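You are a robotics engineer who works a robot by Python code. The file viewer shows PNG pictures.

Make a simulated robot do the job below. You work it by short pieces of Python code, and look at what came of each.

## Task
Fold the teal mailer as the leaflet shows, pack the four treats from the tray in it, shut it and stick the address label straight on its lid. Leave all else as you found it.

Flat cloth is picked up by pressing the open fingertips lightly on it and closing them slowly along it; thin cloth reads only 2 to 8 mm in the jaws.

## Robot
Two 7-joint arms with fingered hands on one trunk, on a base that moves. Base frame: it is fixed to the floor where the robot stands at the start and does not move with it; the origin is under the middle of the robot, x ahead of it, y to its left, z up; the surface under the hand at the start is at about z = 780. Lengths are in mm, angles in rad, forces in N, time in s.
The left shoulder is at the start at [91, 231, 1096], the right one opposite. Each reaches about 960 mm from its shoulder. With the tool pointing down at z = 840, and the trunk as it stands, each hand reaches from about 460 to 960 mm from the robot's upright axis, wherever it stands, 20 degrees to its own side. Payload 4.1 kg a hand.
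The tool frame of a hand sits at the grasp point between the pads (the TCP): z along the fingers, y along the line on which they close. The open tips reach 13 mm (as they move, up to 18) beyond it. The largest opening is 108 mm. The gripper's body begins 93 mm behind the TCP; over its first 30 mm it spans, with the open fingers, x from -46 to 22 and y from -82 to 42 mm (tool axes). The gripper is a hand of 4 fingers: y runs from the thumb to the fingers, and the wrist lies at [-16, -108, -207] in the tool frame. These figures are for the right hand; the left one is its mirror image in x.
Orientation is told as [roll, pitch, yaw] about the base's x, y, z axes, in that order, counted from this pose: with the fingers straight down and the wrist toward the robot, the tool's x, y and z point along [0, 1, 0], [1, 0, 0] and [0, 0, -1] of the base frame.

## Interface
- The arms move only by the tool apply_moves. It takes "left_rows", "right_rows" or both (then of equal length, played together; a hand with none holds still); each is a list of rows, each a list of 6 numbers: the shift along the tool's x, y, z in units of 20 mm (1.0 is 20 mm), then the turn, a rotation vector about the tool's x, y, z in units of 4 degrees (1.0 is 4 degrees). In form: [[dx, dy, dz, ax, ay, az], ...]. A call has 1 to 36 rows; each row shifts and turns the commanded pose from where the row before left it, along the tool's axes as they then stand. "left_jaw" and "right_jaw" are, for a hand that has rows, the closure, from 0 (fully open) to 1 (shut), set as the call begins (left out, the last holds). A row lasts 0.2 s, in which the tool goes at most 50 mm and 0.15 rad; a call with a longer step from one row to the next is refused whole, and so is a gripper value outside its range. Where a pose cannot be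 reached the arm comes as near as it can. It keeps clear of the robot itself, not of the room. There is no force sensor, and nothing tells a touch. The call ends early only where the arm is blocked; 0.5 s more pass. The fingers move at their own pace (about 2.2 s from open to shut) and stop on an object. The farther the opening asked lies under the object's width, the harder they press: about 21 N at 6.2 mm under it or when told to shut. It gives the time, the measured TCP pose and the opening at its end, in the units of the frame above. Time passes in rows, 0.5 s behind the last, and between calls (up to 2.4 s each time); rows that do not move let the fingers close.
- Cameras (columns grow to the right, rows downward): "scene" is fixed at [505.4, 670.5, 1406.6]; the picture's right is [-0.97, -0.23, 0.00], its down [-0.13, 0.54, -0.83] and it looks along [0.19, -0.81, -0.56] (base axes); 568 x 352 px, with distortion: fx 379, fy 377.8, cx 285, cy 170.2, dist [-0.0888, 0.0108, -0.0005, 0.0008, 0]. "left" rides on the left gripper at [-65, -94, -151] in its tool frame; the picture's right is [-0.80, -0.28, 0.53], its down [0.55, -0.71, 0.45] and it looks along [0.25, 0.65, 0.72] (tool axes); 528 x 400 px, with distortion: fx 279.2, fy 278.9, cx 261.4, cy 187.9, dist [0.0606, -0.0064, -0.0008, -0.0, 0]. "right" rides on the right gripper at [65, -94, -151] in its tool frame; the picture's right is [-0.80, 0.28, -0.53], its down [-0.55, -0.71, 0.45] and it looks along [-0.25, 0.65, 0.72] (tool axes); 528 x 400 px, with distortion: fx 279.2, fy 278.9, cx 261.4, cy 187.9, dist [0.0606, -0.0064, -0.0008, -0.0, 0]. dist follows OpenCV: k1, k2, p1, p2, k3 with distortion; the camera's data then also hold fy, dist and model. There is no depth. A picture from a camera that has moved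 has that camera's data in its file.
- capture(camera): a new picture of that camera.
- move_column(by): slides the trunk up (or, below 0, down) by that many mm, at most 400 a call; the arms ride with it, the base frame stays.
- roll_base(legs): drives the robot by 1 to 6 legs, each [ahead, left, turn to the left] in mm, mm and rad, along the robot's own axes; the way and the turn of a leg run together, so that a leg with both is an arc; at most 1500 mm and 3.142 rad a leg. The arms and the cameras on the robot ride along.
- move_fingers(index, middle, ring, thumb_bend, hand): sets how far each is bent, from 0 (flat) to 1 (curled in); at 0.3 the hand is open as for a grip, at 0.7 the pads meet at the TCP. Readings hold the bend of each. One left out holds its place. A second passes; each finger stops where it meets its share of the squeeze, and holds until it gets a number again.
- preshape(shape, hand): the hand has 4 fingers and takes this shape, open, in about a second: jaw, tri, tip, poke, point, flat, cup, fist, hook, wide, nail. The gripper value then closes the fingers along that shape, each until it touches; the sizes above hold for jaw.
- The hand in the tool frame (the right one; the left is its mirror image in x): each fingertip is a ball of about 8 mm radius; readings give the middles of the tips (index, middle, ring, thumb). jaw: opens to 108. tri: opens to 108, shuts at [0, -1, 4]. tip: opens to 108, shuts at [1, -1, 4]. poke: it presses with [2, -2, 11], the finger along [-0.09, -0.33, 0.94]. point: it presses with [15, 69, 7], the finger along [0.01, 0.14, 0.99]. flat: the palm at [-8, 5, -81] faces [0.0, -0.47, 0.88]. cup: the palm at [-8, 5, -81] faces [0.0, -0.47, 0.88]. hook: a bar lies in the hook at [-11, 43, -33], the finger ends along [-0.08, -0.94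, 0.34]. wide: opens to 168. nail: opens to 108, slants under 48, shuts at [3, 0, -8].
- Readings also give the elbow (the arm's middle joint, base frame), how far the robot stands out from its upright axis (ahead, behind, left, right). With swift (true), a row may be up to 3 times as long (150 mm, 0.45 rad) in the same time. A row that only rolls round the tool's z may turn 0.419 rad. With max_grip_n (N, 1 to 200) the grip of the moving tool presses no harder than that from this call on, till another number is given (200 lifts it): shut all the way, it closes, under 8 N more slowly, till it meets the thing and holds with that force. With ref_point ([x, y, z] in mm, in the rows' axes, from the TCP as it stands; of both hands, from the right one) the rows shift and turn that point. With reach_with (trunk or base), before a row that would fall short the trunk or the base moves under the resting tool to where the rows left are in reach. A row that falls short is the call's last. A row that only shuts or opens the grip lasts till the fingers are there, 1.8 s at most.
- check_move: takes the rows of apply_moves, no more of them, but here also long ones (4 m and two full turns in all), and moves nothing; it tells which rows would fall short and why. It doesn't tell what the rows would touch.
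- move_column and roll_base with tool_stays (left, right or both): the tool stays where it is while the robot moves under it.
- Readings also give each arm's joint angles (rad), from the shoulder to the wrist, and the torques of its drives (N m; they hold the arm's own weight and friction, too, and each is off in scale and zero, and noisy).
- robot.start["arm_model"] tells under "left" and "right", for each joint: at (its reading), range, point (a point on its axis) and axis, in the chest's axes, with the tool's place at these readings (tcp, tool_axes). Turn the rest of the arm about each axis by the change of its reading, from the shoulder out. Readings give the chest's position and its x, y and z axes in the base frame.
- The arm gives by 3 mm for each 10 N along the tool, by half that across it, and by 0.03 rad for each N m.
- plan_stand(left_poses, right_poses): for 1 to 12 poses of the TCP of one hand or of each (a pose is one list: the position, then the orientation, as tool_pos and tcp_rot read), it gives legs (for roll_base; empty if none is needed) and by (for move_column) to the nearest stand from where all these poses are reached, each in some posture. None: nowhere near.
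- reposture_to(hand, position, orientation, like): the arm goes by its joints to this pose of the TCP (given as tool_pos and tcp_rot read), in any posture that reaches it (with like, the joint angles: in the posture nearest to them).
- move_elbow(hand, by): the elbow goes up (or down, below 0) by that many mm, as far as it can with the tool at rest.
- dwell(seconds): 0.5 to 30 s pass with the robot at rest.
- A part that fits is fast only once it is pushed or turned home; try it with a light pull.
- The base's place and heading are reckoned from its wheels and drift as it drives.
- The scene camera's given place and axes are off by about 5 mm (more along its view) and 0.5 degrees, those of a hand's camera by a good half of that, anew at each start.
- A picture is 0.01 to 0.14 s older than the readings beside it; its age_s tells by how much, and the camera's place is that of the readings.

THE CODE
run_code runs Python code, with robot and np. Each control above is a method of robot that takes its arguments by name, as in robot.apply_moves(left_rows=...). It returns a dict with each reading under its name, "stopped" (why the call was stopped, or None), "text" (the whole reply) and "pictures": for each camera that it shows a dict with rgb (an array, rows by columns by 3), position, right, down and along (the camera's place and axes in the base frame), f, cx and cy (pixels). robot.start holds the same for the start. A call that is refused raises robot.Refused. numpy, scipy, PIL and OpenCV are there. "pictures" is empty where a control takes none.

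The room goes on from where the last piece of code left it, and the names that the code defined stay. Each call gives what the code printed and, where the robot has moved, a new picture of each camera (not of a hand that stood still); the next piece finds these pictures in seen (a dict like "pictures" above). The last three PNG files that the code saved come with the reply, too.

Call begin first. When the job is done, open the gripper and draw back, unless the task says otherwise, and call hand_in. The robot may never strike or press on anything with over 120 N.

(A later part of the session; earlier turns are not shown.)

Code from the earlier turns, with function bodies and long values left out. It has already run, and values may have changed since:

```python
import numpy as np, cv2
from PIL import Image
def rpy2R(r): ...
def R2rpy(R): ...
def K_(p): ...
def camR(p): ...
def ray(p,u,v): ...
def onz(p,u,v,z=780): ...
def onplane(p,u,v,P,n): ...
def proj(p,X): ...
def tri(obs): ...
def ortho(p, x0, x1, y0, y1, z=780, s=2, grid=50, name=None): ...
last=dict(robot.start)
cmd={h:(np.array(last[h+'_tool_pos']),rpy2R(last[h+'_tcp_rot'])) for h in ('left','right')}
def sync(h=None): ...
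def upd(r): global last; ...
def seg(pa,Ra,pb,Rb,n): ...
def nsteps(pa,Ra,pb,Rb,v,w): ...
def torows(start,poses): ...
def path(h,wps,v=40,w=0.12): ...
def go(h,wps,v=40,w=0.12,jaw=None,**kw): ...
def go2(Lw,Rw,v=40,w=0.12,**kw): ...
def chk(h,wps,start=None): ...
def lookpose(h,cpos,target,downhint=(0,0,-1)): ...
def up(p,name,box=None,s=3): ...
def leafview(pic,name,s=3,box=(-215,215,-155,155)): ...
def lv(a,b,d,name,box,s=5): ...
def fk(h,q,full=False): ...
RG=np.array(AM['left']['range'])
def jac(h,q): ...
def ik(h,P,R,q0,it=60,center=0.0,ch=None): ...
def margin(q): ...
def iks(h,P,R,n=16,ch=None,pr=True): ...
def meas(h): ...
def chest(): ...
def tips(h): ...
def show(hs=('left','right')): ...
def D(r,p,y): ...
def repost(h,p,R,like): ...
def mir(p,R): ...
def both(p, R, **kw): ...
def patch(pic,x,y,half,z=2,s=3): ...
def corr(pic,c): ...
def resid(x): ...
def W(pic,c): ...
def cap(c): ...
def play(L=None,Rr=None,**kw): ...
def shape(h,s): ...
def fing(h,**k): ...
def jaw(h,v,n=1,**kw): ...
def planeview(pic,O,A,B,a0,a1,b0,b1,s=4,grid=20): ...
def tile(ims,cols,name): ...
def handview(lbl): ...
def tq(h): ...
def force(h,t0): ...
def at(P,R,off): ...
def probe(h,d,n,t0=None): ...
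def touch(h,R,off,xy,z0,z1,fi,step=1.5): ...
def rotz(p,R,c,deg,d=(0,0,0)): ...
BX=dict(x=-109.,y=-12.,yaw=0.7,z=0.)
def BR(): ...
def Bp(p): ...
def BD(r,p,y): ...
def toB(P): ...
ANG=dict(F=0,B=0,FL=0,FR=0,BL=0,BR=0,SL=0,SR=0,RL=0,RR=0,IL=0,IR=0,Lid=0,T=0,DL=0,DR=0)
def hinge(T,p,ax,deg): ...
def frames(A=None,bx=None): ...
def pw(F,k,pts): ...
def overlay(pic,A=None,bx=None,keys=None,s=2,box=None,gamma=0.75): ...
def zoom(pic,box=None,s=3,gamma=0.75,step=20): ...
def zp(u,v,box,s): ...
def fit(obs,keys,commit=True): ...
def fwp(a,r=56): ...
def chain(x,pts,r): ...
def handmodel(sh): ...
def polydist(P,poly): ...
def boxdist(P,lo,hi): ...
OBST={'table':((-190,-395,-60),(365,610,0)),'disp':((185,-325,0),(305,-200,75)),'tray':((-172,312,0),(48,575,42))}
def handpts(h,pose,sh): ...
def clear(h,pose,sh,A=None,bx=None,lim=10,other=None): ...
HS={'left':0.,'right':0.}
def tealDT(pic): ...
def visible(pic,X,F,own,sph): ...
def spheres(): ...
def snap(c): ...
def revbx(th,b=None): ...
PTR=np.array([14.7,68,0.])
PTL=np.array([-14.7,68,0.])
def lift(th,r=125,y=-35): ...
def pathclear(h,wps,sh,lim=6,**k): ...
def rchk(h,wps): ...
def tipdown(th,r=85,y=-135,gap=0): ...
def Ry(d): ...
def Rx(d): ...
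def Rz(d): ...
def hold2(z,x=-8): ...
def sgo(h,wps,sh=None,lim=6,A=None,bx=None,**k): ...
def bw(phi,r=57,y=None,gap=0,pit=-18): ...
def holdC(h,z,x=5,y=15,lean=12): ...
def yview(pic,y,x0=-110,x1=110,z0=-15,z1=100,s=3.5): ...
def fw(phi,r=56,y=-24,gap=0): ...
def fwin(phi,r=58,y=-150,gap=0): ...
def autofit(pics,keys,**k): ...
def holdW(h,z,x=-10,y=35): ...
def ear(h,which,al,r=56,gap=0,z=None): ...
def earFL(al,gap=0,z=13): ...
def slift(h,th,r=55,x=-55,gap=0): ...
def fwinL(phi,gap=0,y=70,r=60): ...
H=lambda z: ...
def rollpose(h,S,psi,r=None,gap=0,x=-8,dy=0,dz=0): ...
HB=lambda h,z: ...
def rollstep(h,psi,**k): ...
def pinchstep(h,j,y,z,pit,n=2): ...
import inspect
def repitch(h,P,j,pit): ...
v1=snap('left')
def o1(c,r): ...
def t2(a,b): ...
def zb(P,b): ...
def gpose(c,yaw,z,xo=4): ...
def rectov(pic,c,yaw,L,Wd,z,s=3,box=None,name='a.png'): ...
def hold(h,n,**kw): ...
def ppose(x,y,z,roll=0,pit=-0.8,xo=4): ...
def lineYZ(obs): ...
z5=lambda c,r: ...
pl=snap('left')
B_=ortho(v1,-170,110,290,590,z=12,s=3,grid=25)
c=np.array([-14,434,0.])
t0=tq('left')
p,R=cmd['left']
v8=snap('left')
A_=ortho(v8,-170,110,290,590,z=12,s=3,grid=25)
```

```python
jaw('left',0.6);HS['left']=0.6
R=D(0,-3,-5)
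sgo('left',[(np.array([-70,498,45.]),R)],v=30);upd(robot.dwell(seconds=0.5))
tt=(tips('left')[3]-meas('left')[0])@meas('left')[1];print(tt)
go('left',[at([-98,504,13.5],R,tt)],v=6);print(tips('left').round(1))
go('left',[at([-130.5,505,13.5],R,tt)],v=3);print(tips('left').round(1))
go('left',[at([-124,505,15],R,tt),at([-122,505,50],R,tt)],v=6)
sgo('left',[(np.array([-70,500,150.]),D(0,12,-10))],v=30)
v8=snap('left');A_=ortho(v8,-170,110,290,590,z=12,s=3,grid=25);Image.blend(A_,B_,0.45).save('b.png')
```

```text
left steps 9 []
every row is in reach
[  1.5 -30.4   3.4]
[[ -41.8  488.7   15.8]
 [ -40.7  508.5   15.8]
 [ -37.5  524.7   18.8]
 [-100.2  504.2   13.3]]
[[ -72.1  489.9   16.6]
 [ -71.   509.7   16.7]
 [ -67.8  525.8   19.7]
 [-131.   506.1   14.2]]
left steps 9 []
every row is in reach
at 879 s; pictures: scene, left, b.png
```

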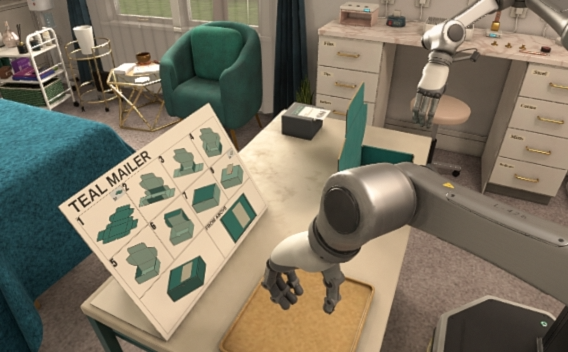

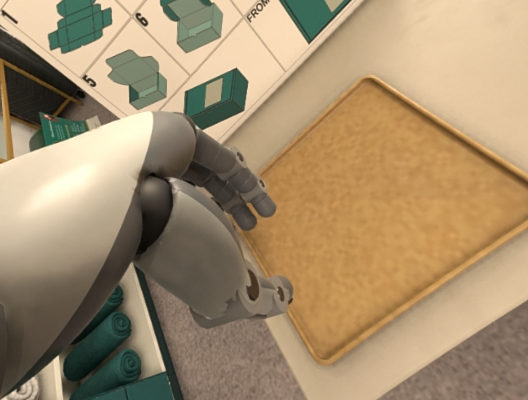

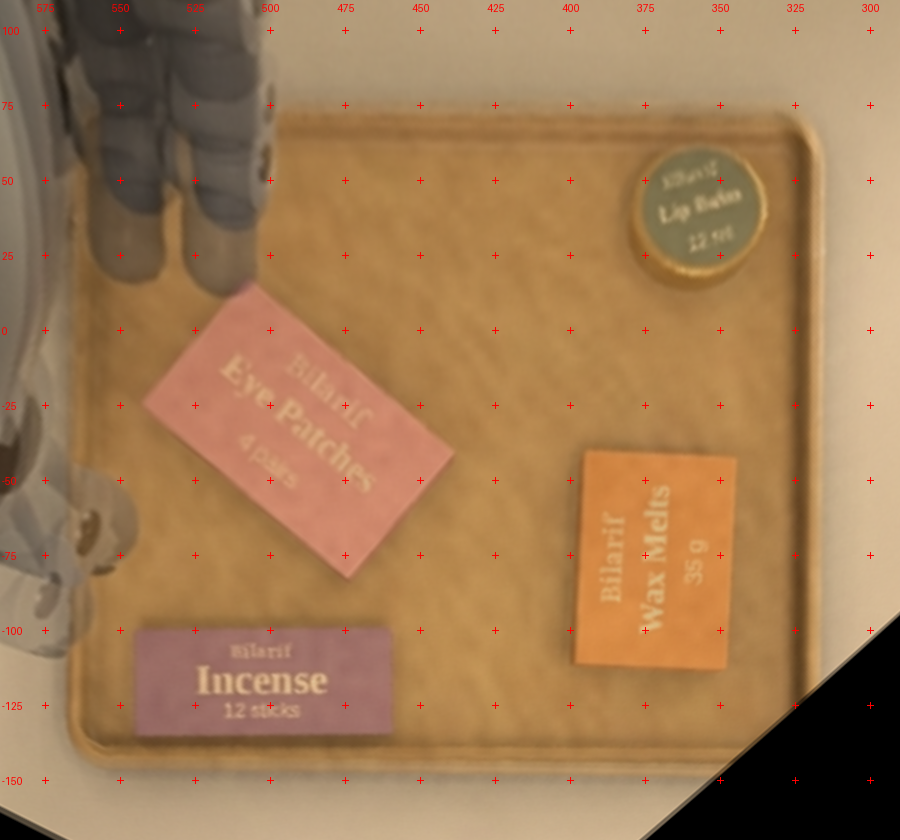

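```python
OBST['tray']=((-150,315,0),(72,567,14))
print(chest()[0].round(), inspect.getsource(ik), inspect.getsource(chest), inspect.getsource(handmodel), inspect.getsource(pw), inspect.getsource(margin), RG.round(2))
```

```text
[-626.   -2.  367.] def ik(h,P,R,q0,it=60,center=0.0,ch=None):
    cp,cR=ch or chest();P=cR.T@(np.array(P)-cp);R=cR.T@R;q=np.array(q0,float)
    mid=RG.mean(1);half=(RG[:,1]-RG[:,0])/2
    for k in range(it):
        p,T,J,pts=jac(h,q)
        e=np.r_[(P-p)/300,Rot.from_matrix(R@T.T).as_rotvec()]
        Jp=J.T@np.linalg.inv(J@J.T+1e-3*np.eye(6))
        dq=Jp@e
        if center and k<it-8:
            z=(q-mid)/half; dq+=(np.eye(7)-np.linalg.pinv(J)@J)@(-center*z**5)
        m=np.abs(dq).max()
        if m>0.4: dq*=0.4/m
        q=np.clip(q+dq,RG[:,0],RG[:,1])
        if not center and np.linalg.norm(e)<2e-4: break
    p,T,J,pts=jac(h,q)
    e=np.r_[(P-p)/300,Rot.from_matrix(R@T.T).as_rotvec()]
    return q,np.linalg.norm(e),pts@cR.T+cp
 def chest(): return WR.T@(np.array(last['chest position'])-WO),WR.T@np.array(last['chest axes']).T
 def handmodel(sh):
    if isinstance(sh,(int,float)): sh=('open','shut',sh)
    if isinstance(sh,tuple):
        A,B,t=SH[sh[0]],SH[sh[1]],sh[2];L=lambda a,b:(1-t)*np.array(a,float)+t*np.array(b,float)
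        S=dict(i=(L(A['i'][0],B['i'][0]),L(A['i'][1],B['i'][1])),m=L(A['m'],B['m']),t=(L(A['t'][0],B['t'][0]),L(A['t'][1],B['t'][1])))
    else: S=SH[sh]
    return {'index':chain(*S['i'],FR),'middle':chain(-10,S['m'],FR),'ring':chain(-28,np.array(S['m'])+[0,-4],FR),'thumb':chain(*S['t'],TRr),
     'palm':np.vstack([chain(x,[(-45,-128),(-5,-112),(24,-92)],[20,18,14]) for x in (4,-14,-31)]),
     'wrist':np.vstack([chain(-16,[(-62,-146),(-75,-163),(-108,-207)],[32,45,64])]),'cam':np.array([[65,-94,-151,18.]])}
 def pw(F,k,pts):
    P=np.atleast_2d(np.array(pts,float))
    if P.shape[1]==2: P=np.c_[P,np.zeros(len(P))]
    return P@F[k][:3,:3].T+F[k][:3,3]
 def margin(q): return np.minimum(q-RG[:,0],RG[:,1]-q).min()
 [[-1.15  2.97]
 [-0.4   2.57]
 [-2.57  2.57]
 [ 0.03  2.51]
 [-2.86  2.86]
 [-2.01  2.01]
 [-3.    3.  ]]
at 879 s; pictures: none, as the robot has not moved
```

```python
def tuckpinch(h,T=0,r=15,y=45,pv=8,A=None):
    # pinch on tuck flap, tool z toward the crease; pv = extra pitch (deg) against the panel
    F=frames({**(A or {}),'T':T});P=pw(F,'T',[(281+r,y,0)])[0]
    al=ANG['B']+(A or {}).get('Lid',ANG['Lid'])+T-90
    return (P,BD(0,-al+pv,0))
def dflap(h,th,u=100,w=46,gap=0,pit=-45,yo=0,A=None):
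    s=1 if h=='left' else -1;k='DL' if s>0 else 'DR'
    F=frames({**(A or {}),k:th});P=pw(F,k,[(143+u,s*(102.5+w),-(9.5+gap))])[0]
    return at(P,BD(0,pit,-s*(90+yo)),PTL if s>0 else PTR)
for pv in (0,5,10,15):
    print(pv,'|',clear('right',tuckpinch('right',0,15,45,pv),0.97,lim=6),'| open',clear('right',tuckpinch('right',0,15,45,pv),0.7,lim=6))
H=tuckpinch('right',0,15,45,8)
for th in (0,25,50,75,100,130): print(th,dflap('left',th)[0].round(),clear('left',dflap('left',th),'point',A={'DL':th},lim=10,other=(H,0.97)))
cp,cR=chest()
for dz in (0,120):
    ch=(cp+[0,0,dz],cR);print('dz',dz)
    for h,P in [('right',H),('left',dflap('left',0)),('left',dflap('left',100)),('left',tuckpinch('left',0,45,0,-10)),('left',tuckpinch('left',60,45,0,5)),('left',tuckpinch('left',105,45,0,20))]:
        S=iks(h,*P,n=8,ch=ch,pr=False);print(h,P[0].round(),[(q.round(2).tolist(),round(margin(q),2),pts[3].round().tolist()) for q,pts in S[:2]])
```

```text
0 | index/T:0 middle/T:0 ring/T:0 thumb/T:1 index/Lid:5 middle/Lid:5 thumb/Lid:6 | open 
5 | index/T:0 middle/T:0 ring/T:0 thumb/T:1 index/Lid:4 middle/Lid:4 | open 
10 | index/T:-1 middle/T:-1 ring/T:0 thumb/T:1 index/Lid:3 middle/Lid:3 | open 
15 | index/T:-1 middle/T:-1 ring/T:0 thumb/T:1 index/Lid:2 middle/Lid:2 | open 
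0 [ 14. 190. 125.] index/DL:0
25 [ -6. 189. 126.] index/DL:0
50 [-24. 179. 127.] index/DL:0
75 [-36. 163. 127.] index/DL:0
100 [-40. 143. 127.] index/DL:0
130 [-33. 119. 127.] index/DL:0
dz 0
right [ -0.  37. 226.] [([1.85, 0.61, -1.58, 1.43, -1.62, 1.21, -1.95], np.float64(0.8), [-180.0, -286.0, 518.0]), ([1.6, 0.6, -1.3, 1.84, 1.22, -1.5, 1.53], np.float64(0.51), [-165.0, -311.0, 432.0])]
left [ 14. 190. 125.] [([0.78, 0.95, -0.95, 1.19, -0.35, 1.16, 1.34], np.float64(0.85), [-303.0, 500.0, 227.0]), ([1.52, 0.99, -2.08, 1.15, -2.56, -1.25, -2.16], np.float64(0.31), [-222.0, 451.0, 422.0])]
left [-40. 143. 127.] [([0.65, 0.97, -0.85, 1.47, -0.46, 0.97, 1.44], np.float64(1.03), [-335.0, 514.0, 207.0]), ([0.48, 0.49, -0.08, 1.36, -1.22, 1.44, 1.83], np.float64(0.56), [-345.0, 398.0, 85.0])]
left [  3.  -7. 256.] [([1.97, 0.71, -1.65, 1.71, -1.92, 1.22, -1.55], np.float64(0.78), [-201.0, 306.0, 565.0])]
left [-37.  -9. 236.] [([0.49, 0.03, -0.84, 2.06, -0.89, -1.39, 0.85], np.float64(0.43), [-360.0, 207.0, 36.0]), ([2.34, 0.1, -2.23, 2.08, -2.4, 1.65, -0.32], np.float64(0.34), [-262.0, 59.0, 604.0])]
left [-43. -10. 202.] [([0.4, 0.24, -0.96, 1.78, -1.57, -1.13, 1.58], np.float64(0.64), [-383.0, 291.0, 26.0]), ([0.25, 0.15, -0.81, 2.18, 1.71, 0.94, -2.01], np.float64(0.33), [-437.0, 268.0, 2.0])]
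dz 120
right [ -0.  37. 226.] [([1.7, 0.53, -1.65, 1.43, -1.79, 1.1, -1.84], np.float64(0.91), [-162.0, -276.0, 572.0]), ([1.44, 0.54, -1.43, 1.82, 1.01, -1.39, 1.59], np.float64(0.62), [-164.0, -310.0, 480.0])]
left [ 14. 190. 125.] [([0.72, 0.78, -1.01, 0.91, -0.34, 1.27, 1.13], np.float64(0.74), [-298.0, 456.0, 293.0]), ([1.3, 0.79, -2.08, 0.86, -2.52, -1.35, -2.26], np.float64(0.34), [-202.0, 414.0, 444.0])]
left [-40. 143. 127.] [([0.55, 0.79, -0.85, 1.22, -0.52, 1.08, 1.25], np.float64(0.92), [-344.0, 474.0, 265.0]), ([1.33, 0.89, -2.03, 1.21, -2.53, -1.12, -2.39], np.float64(0.33), [-215.0, 441.0, 468.0])]
left [  3.  -7. 256.] [([1.82, 0.6, -1.74, 1.73, -2.14, 1.18, -1.36], np.float64(0.72), [-172.0, 284.0, 620.0]), ([0.81, 0.18, -0.76, 1.9, 0.06, -1.88, 1.04], np.float64(0.13), [-252.0, 242.0, 241.0])]
left [-37.  -9. 236.] [([0.31, 0.13, -0.92, 1.87, -1.06, -1.19, 1.18], np.float64(0.53), [-418.0, 253.0, 128.0]), ([2.08, -0.11, -2.36, 1.91, -2.44, 1.75, -0.2], np.float64(0.21), [-230.0, 19.0, 608.0])]
left [-43. -10. 202.] [([0.37, 0.26, -1.07, 1.49, -1.72, -1.27, 1.92], np.float64(0.66), [-397.0, 300.0, 141.0]), ([0.16, 0.15, -0.89, 1.89, 1.37, 0.98, -1.6], np.float64(0.55), [-476.0, 266.0, 112.0])]
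at 879 s; pictures: none, as the robot has not moved
```

```python
upd(robot.move_column(by=150));sync();print(chest()[0].round());show()
H=tuckpinch('right',0,15,45,2);Hup=(H[0]+[3,0,85],H[1])
wps=[(np.array([-150,-200,330.]),D(0,0,40)),(np.array([-60,-60,330.]),D(0,0,5)),Hup,H]
print(chk('right',path('right',wps,v=40,w=0.14)))
```

```text
[-626.   -2.  519.]
left pos [-68.8 500.9 299. ] rpy [ 0.2 12.1 -9.6] err [0. 0. 0.] [0. 0. 0.] w 43.8 elb [-465.  607.  562.] q [ 0.6   1.65 -0.69  1.98  1.45 -1.02  0.42]
right pos [-166.4 -221.8  299.5] rpy [ 0.   5.  80.2] err [0. 0. 0.] [0. 0. 0.] w 59.1 elb [-358. -558.  636.] q [ 1.6   1.46 -1.86  2.05 -1.    0.67  2.26]
t 881.8 stopped None
right hand would fall short: row 6, 7, 8, 9, 10, 11, 12, 13, 14, 16 (row 6: joint 3, 7 at its end (1 is at the shoulder); short by 6.0 mm and 0.105 rad; another posture of the arm reaches the last pose; with reach_with the robot looks for a place from which the rows are in reach)
right fingertips at the last pose, as now bent (base frame): [[573.0, -159.0, 1000.0], [571.0, -178.0, 1000.0], [569.0, -195.0, 1004.0], [497.0, -162.0, 1007.0]]
at 882 s; pictures: scene, right, left
```

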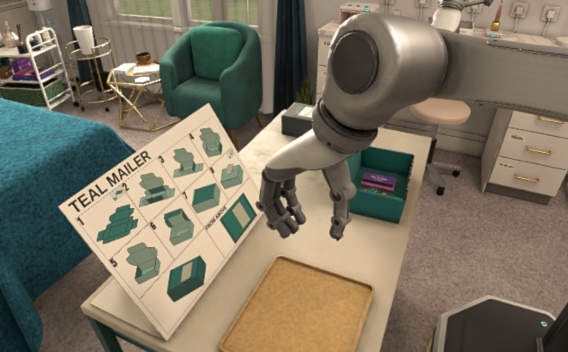

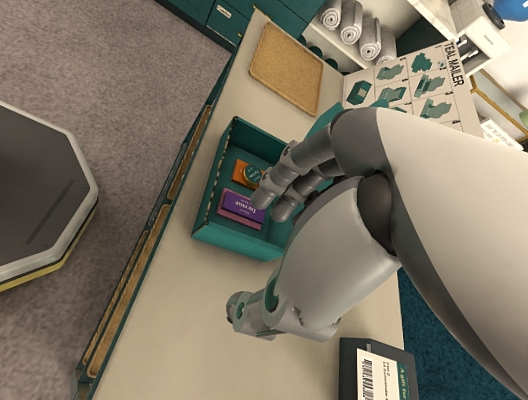

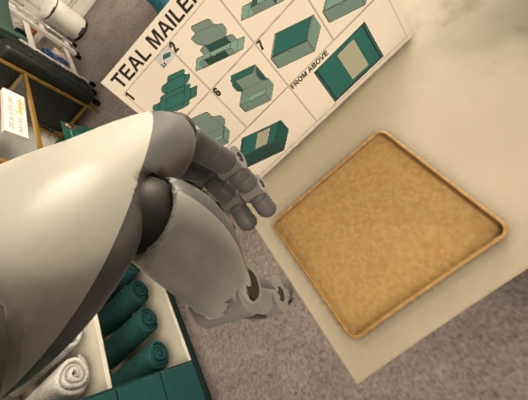

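```python
go('right',[(np.array([-170,-240,370.]),D(0,0,60))],v=30)
repost('right',[-150,-230,370],D(0,0,10),[1.4,1.0,-1.4,2.0,1.0,-1.3,1.5])
print(chk('right',path('right',[(np.array([-60,-60,340.]),D(0,0,5)),Hup,H],v=40,w=0.14)))
Ls=dflap('left',0,gap=20);Lst=(Ls[0]+[0,90,40],Ls[1])
print(chk('left',path('left',[(np.array([-60,400,260.]),D(0,-20,-50)),Lst,Ls],v=40,w=0.14)))
```

```text
repost q [ 1.16  1.51 -1.12  2.51  0.97 -1.26  1.39] 0.2720604493127923
right pos [-149.7 -229.2  370.2] rpy [-0.3 -0.2 10.1] err [0.3 0.8 0.2] [-0.3 -0.2  0.1] w 59.1 elb [-376. -564.  654.] q [ 1.6   1.51 -1.4   2.32 -1.89  1.09 -2.02]
t 888.5 stopped None
every row is in reach
right fingertips at the last pose, as now bent (base frame): [[574.0, -157.0, 999.0], [572.0, -176.0, 999.0], [570.0, -193.0, 1003.0], [498.0, -160.0, 1006.0]]
every row is in reach
left fingertips at the last pose, as now bent (base frame): [[585.0, -40.0, 924.0], [603.0, -43.0, 924.0], [620.0, -44.0, 927.0], [601.0, 0.0, 883.0]]
at 889 s; pictures: scene, right
```

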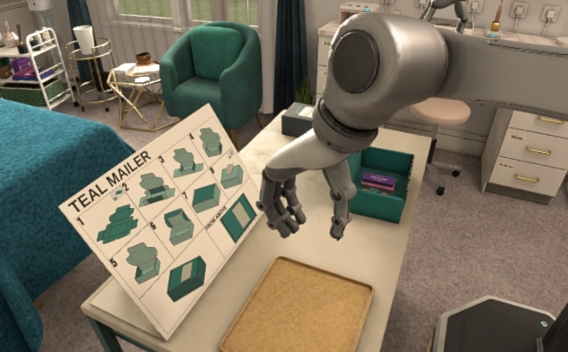

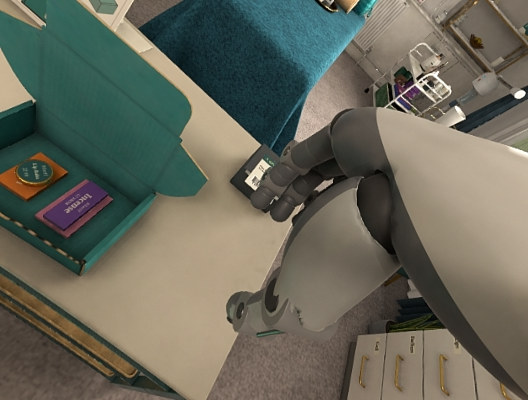

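```python
shape('left','point');HS['left']='point'
sgo('left',[(np.array([-60,400,260.]),D(0,-20,-50)),Lst],v=40,w=0.14)
pl=snap('left');pr=snap('right');ps=snap('scene')
autofit([pl,pr,ps],['x','y','yaw','B','Lid','T','DL','DR'],spread=dict(B=2,Lid=2,T=3,DL=3,DR=3))
overlay(pl).save('a.png');overlay(pr).save('b.png');show()
```

```text
left steps 27 []
every row is in reach
{'x': -82.6, 'y': -11.2, 'yaw': 2.4, 'B': 86.0, 'Lid': 1.3, 'T': -0.6, 'DL': 0.4, 'DR': 0.4} n 969 inl 0.54
left pos [ 33.4 278.1 165.9] rpy [  0.5 -45.7 -87.9] err [-0.8 -2.8  2.1] [-0.7 -0.4 -0.2] w 103.7 elb [-287.  449.  336.] q [ 0.73  0.73 -0.34  0.84  2.29 -1.59 -1.63]
right pos [-148.6 -231.4  369.9] rpy [-0.1 -0.1  9.9] err [ 1.4 -1.4 -0.1] [-0.1 -0.1 -0.1] w 59.1 elb [-381. -567.  652.] q [ 1.6   1.51 -1.4   2.33 -1.89  1.09 -2.01]
t 893.2 stopped None
at 893 s; pictures: scene, left, a.png, b.png
```

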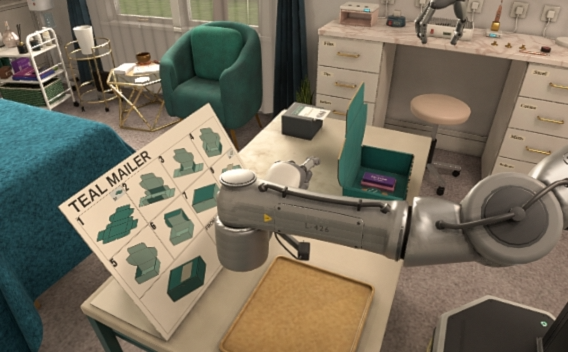

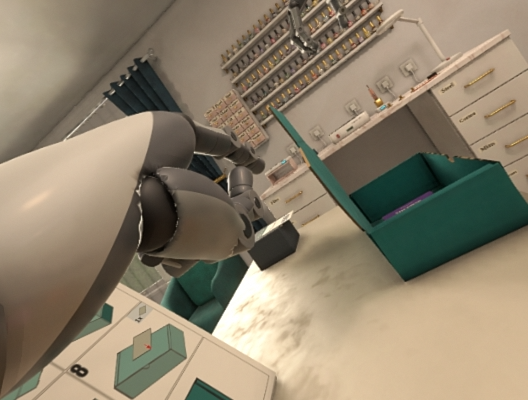

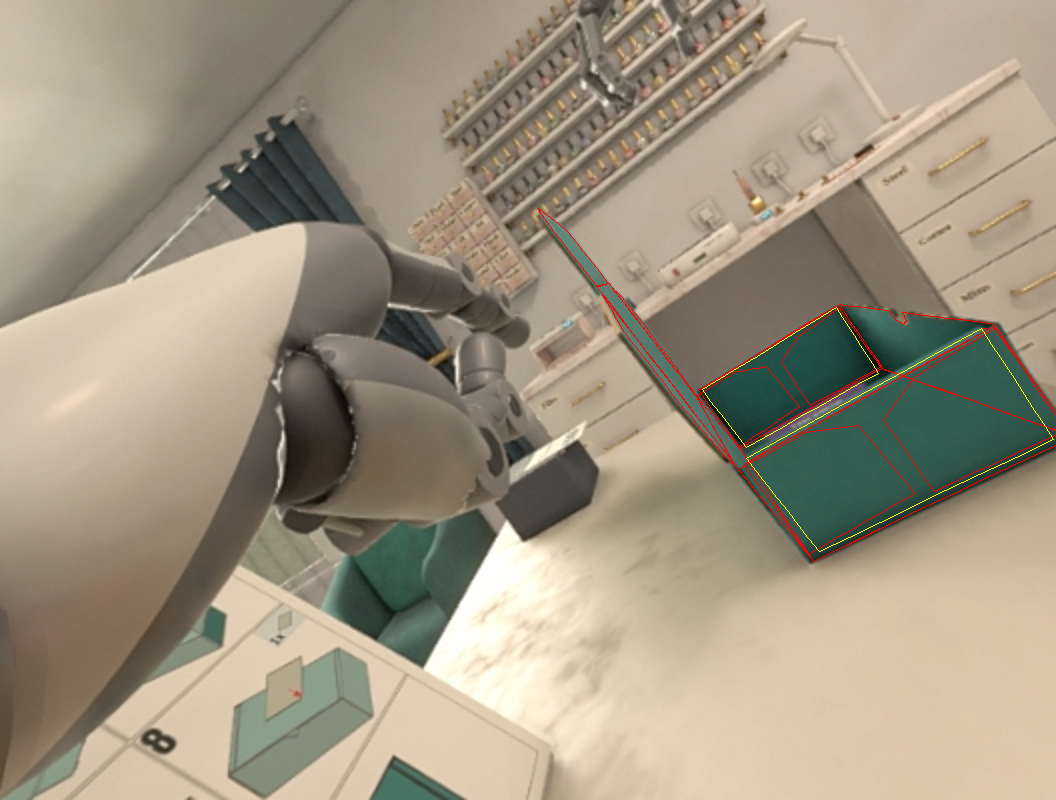

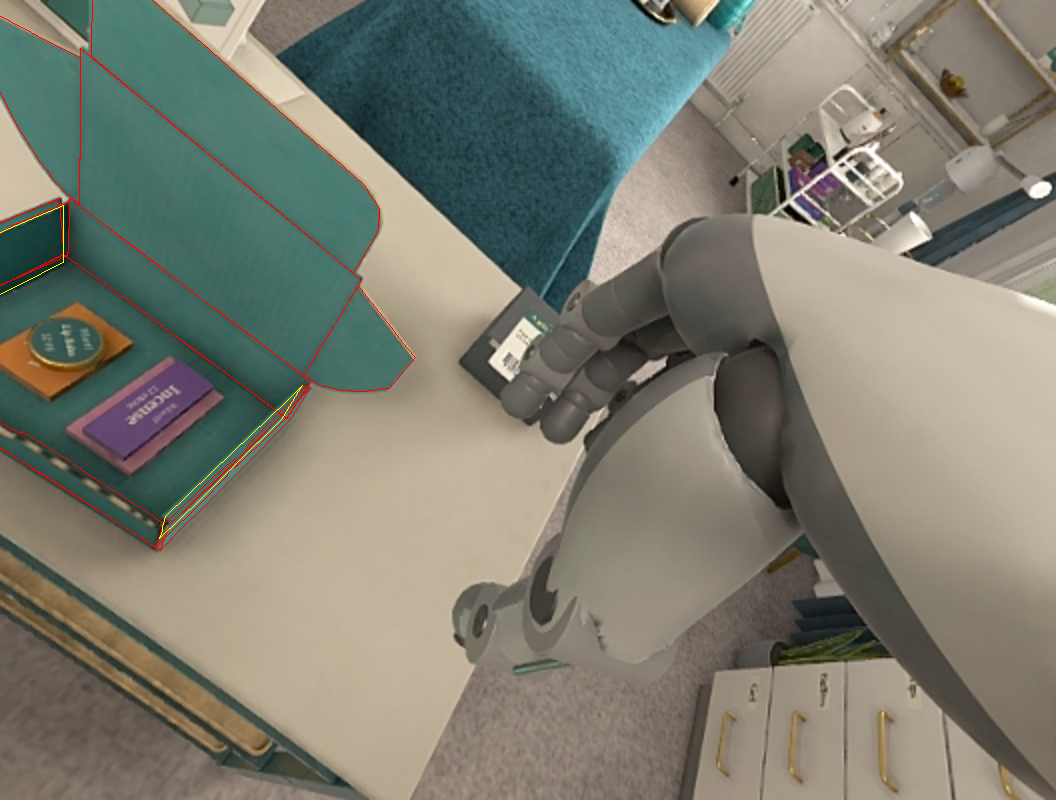

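```python
H=tuckpinch('right',0,15,45,0);Hup=(H[0]+[4,0,85],H[1]);HS['right']=0.62
sgo('right',[(np.array([-60,-60,345.]),D(0,0,5)),Hup],v=35,jaw=0.62)
sgo('right',[H],v=12)
pl=snap('left');pr=snap('right');overlay(pl,keys=['T','Lid','DL']).save('a.png');print(toB(tips('right')).round(1),toB(H[0]).round(1))
```

```text
right steps 28 []
every row is in reach
right steps 8 []
every row is in reach
[[111.2  53.6 221. ]
 [110.9  34.6 220.2]
 [112.6  17.7 224.2]
 [ 53.6  42.2 224.7]] [ 83.8  45.  226.2]
at 898 s; pictures: scene, right, a.png
```

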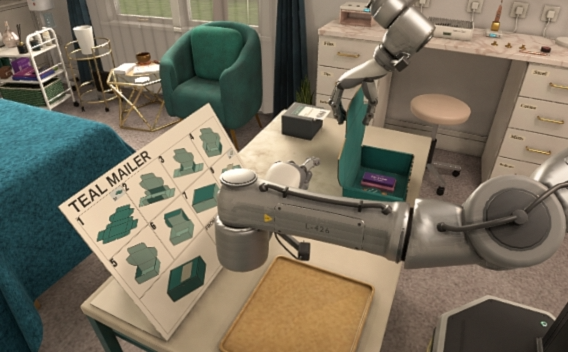

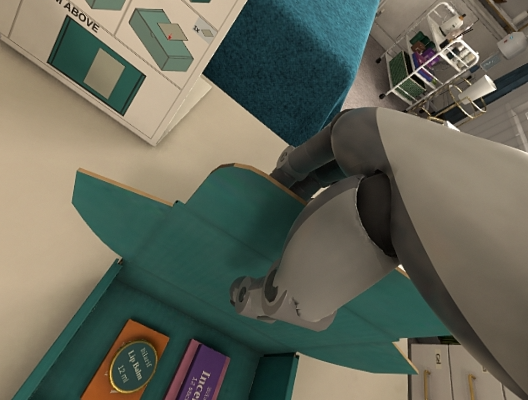

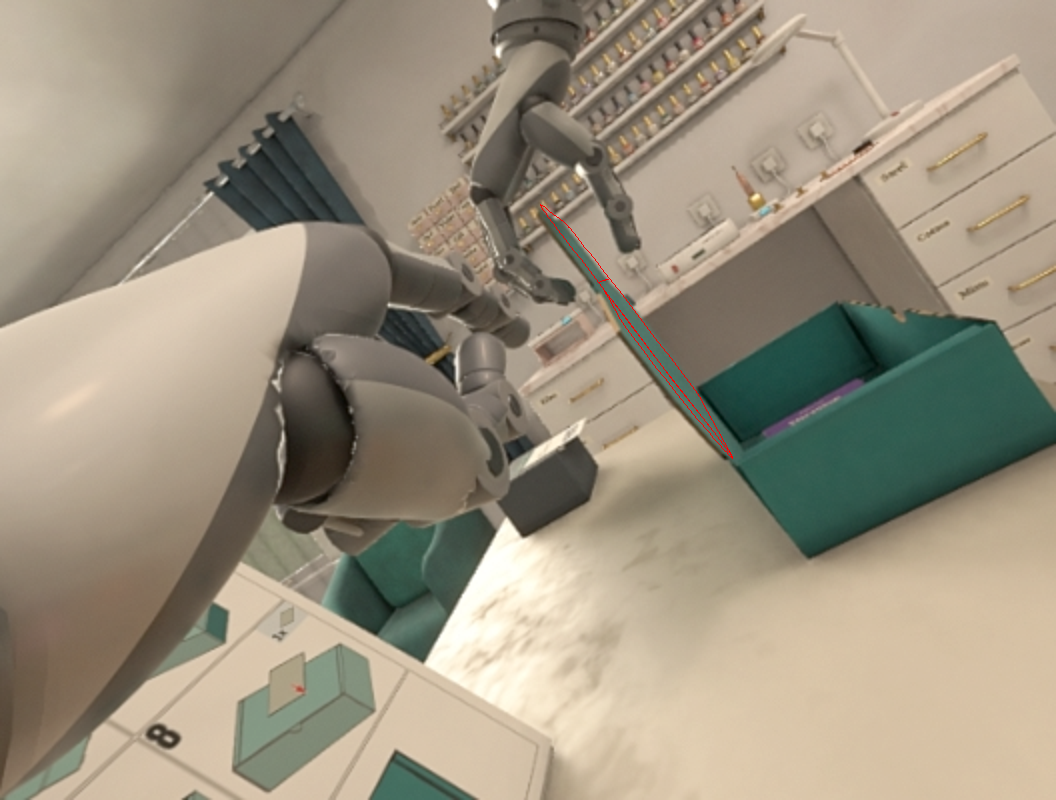

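```python
hold('right',4,right_jaw=1.0,max_grip_n=200);upd(robot.dwell(seconds=0.8));HS['right']=0.97;print(last['right_grip_width'],toB(tips('right')).round(1))
p,R=cmd['right'];go('right',[(p+[0,0,-1.2],R)])
Ls=dflap('left',0,gap=14)
sgo('left',[(Ls[0]+[0,30,15],Ls[1]),Ls],v=15)
go('left',[dflap('left',t) for t in (0,15,30,45)],v=4);ANG['DL']=45
pl=snap('left');pr=snap('right');overlay(pl).save('a.png');overlay(pr).save('b.png');show()
```

```text
0.0 [[ 84.3  54.5 221.7]
 [ 86.9  34.5 222.2]
 [ 87.5  17.4 225.6]
 [ 72.5  44.9 223.5]]
left steps 9 []
every row is in reach
left pos [-21.  179.8 128.4] rpy [ -0.2 -45.6 -87.6] err [-0.5 -1.6  2. ] [-0.6  0.1 -0.1] w 0.0 elb [-344.  460.  286.] q [ 0.52  0.73 -0.43  1.3   2.28 -1.26 -1.53]
right pos [ -0.7  36.  225.4] rpy [-0.3  3.1  2.7] err [ 0.2 -1.3  0.4] [-0.3  0.4  0.3] w 0.0 elb [-162. -296.  549.] q [ 1.54  0.53 -1.49  1.56 -2.14  1.22 -1.7 ]
t 908.6 stopped None
at 909 s; pictures: scene, right, left, a.png, b.png
```

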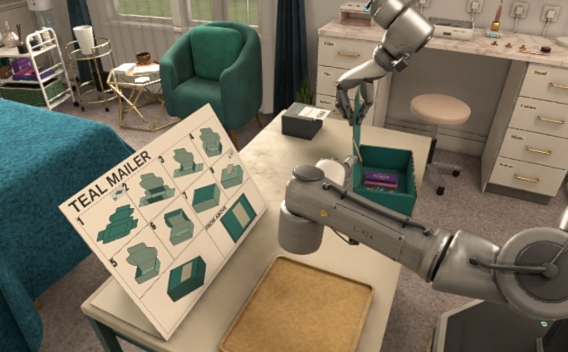

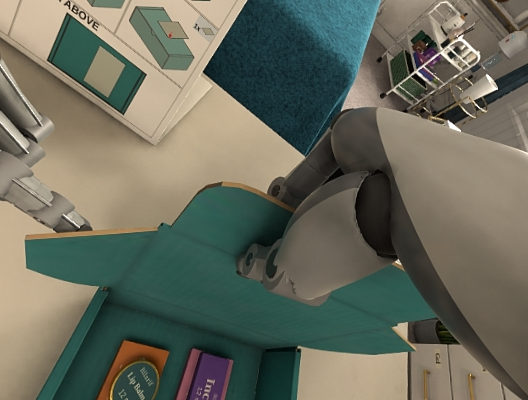

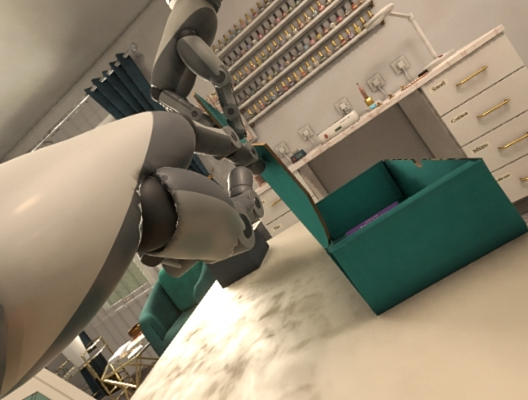

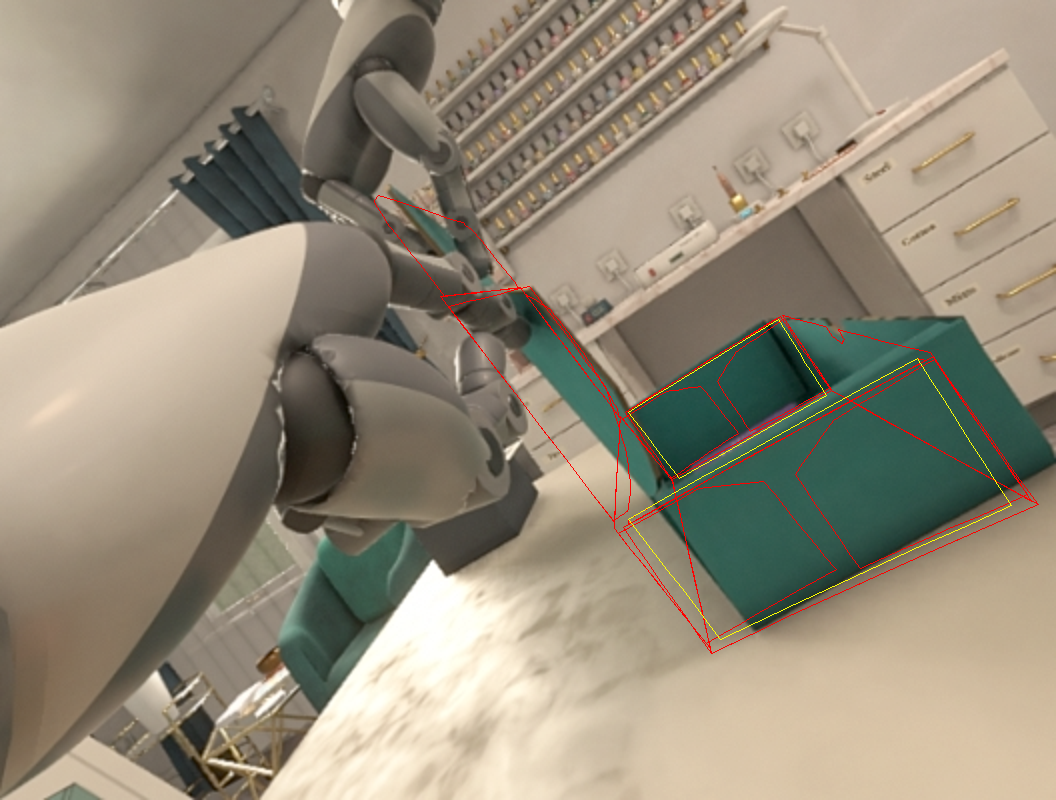

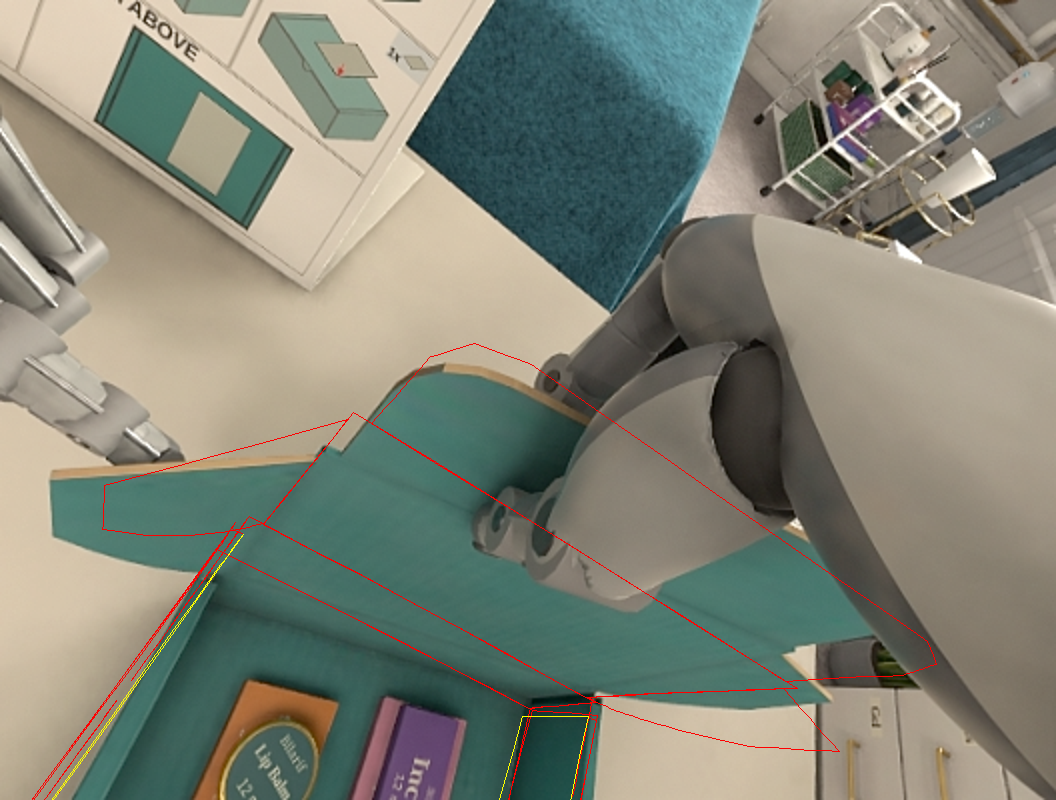

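```python
ps=snap('scene');BX.update(x=BX['x']-14,y=BX['y']-10,yaw=BX['yaw']+9);ANG['DL']=22
autofit([pl,pr,ps],['x','y','yaw','B','Lid','T','DL'],spread=dict(B=2,Lid=4,T=4,DL=8,x=8,y=8,yaw=4),nst=8)
overlay(pl).save('a.png');overlay(pr).save('b.png');print(tips('right').round(1))
```

```text
{'x': -89.4, 'y': -20.4, 'yaw': 10.2, 'B': 86.3, 'Lid': -1.4, 'T': -1.5, 'DL': 23.0} n 850 inl 0.43
[[ -1.4  46.4 221.9]
 [  2.9  27.1 220.7]
 [  7.2   9.  224.9]
 [-11.8  36.  223. ]]
at 909 s; pictures: a.png, b.png
```

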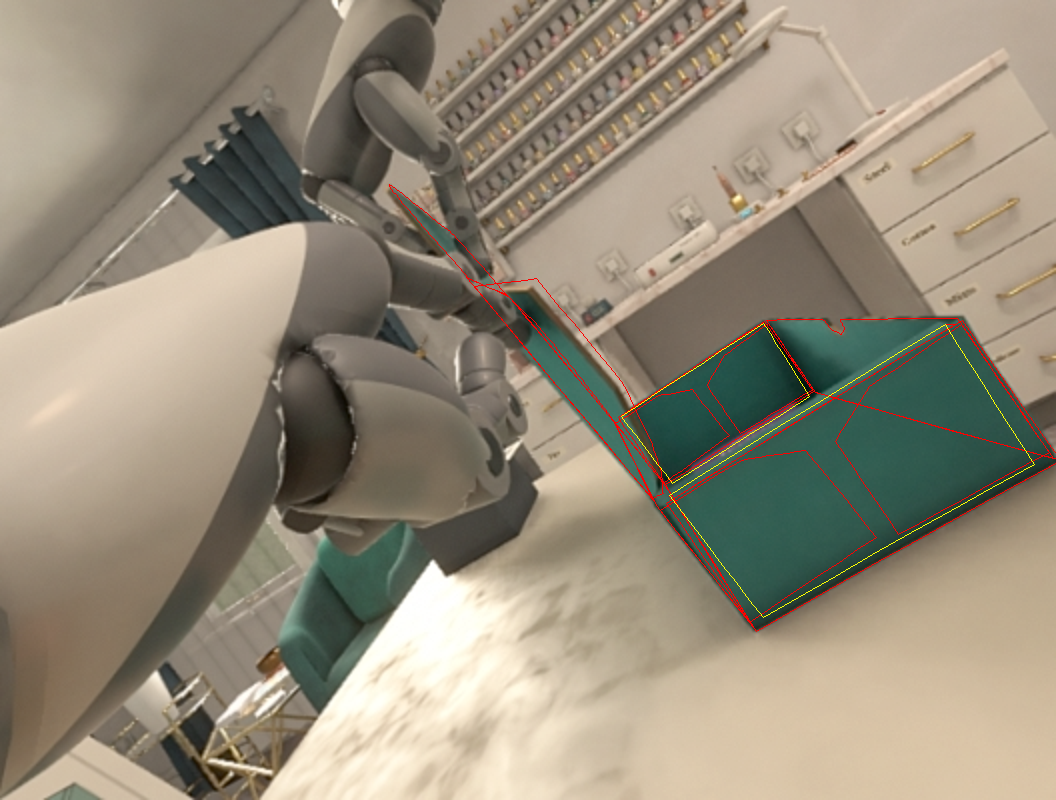

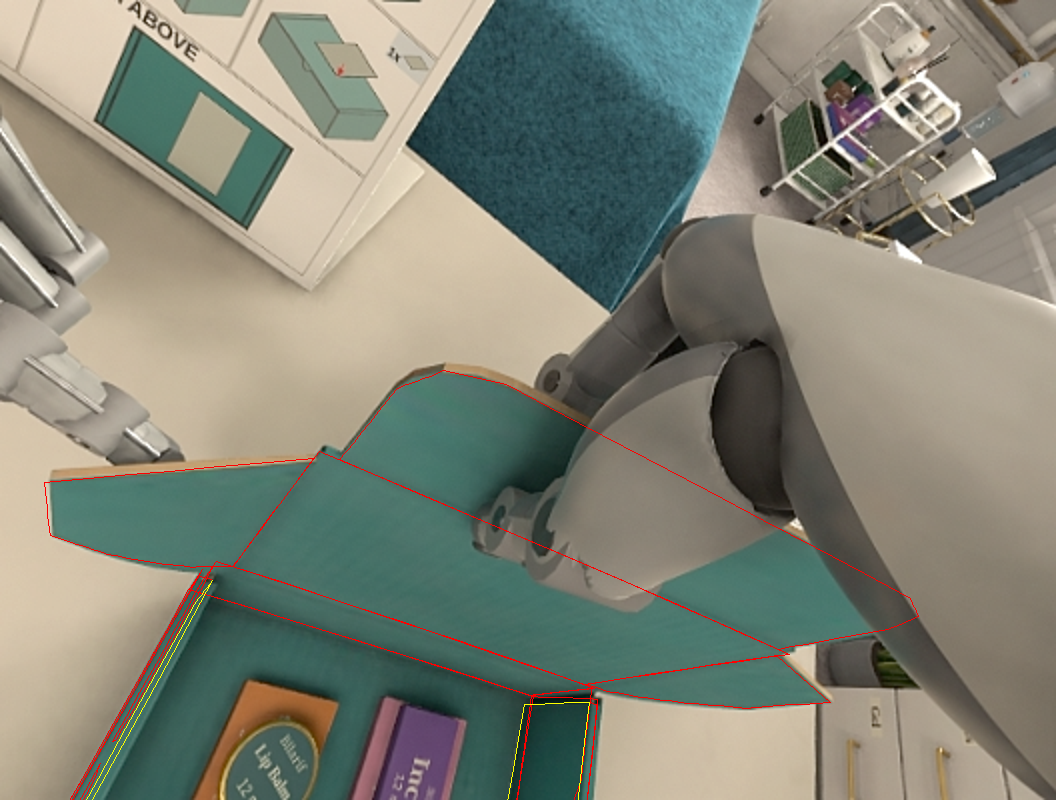

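```python
def refit(keys,spread=None,nst=5,cams=('left','right','scene'),show_=True):
    global pl,pr,ps
    pl=snap('left');pr=snap('right');ps=snap('scene')
    autofit([dict(left=pl,right=pr,scene=ps)[c] for c in cams],keys,spread={**dict(B=1.5,Lid=4,T=5,DL=8,DR=8,x=6,y=6,yaw=3),**(spread or {})},nst=nst)
    if show_: overlay(pl).save('a.png');overlay(pr).save('b.png')
p,R=cmd['right']
L=[dflap('left',t,u=97,w=52) for t in (28,40,52)]
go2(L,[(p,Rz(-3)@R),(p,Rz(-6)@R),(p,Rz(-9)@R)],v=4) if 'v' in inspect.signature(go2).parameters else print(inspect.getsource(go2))
ANG['DL']=50
refit(['x','y','yaw','Lid','T','DL']);print(tips('right').round(1))
```

```text
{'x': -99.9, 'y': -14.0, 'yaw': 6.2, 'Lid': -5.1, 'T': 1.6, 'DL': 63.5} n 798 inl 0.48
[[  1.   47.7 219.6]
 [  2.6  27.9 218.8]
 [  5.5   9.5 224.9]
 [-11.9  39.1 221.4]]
at 912 s; pictures: scene, right, left, a.png, b.png
```

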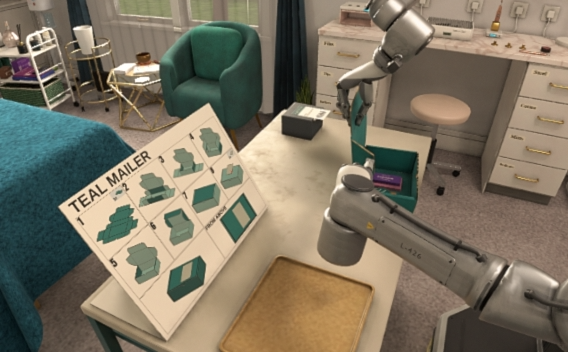

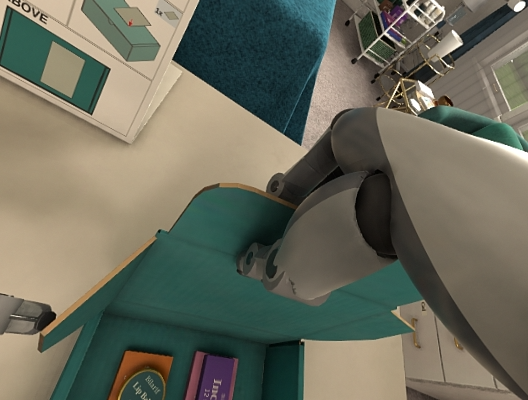

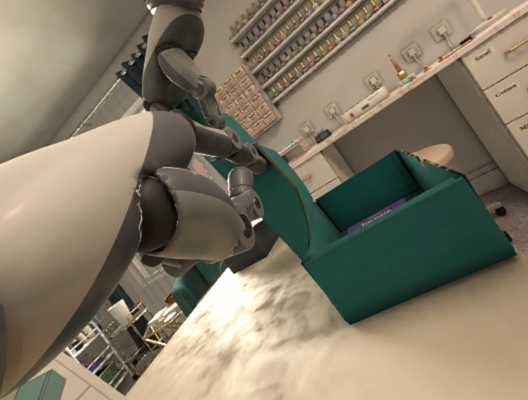

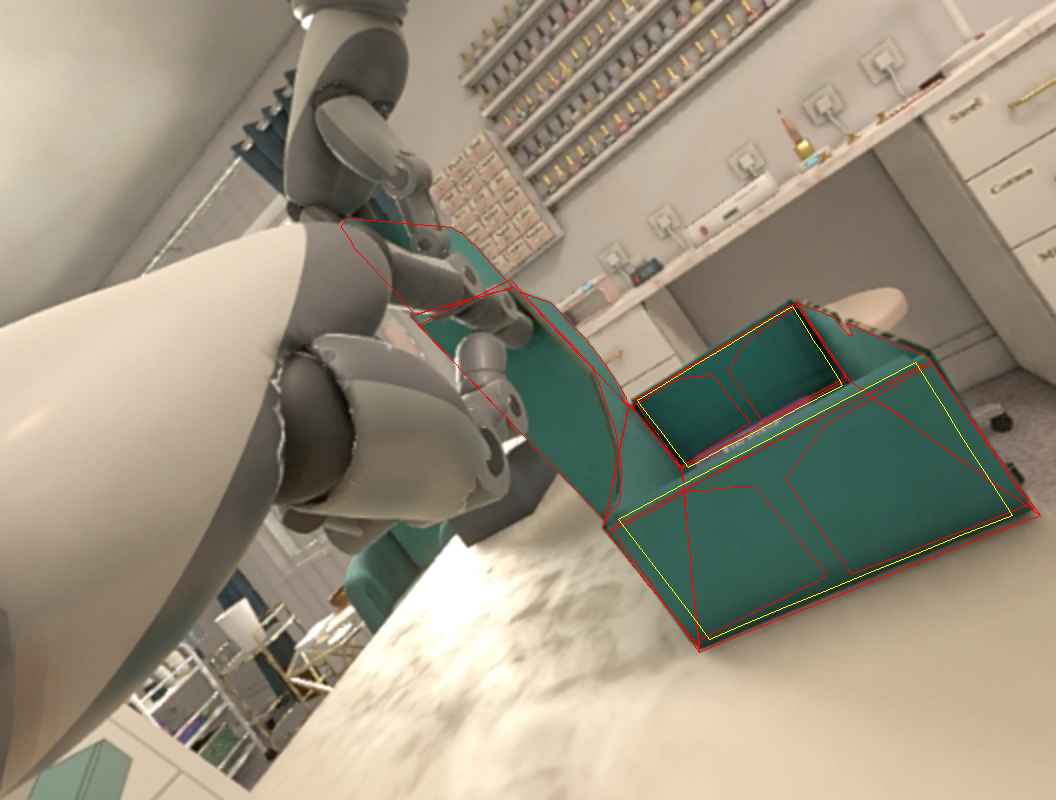

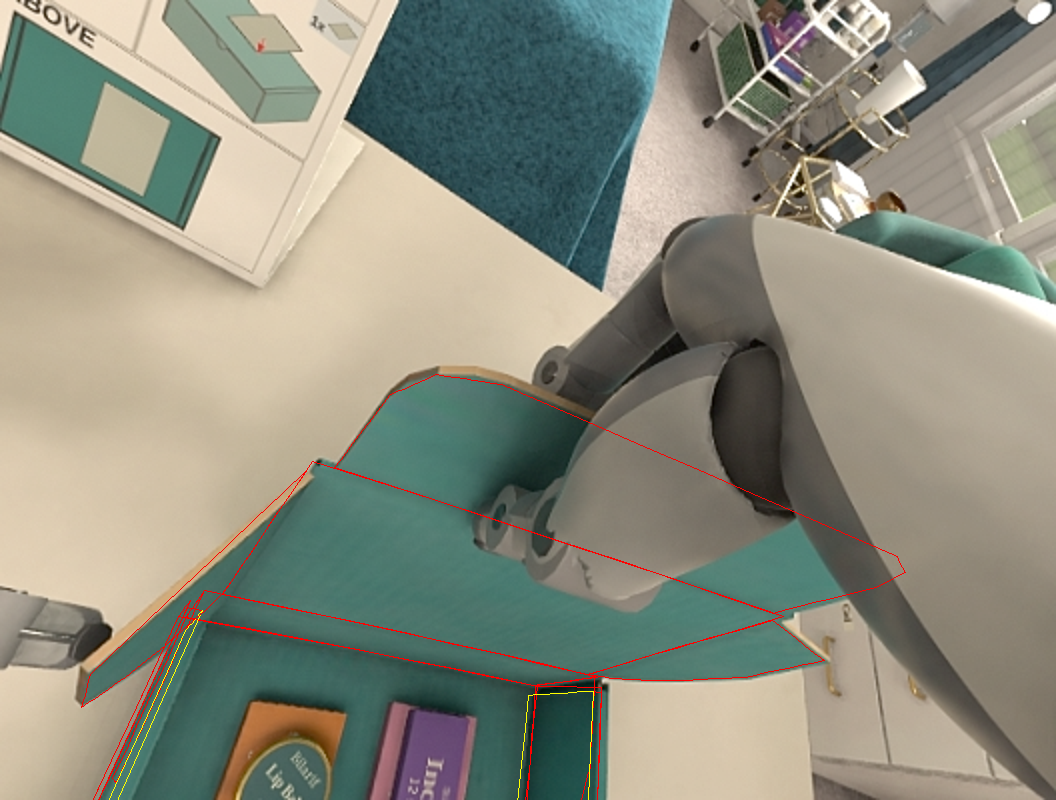

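```python
go('left',[dflap('left',t,u=97,w=w_) for t,w_ in ((66,51),(78,49),(90,47))],v=4);ANG['DL']=88
refit(['x','y','yaw','Lid','T','DL','roll'],spread=dict(roll=1));print(tips('right').round(1),BX)
```

```text
{'x': -98.2, 'y': -11.3, 'yaw': 4.4, 'Lid': -3.7, 'T': -0.7, 'DL': 89.5, 'roll': -0.3} n 728 inl 0.47
[[  2.1  48.  219.8]
 [  4.4  27.8 218.9]
 [  5.7  10.  224.7]
 [-10.1  39.6 221.5]] {'x': np.float64(-98.24306129499598), 'y': np.float64(-11.318748981719558), 'yaw': np.float64(4.379374317391515), 'z': 0.0, 'roll': np.float64(-0.2736676967557424)}
at 914 s; pictures: scene, left, a.png, b.png
```

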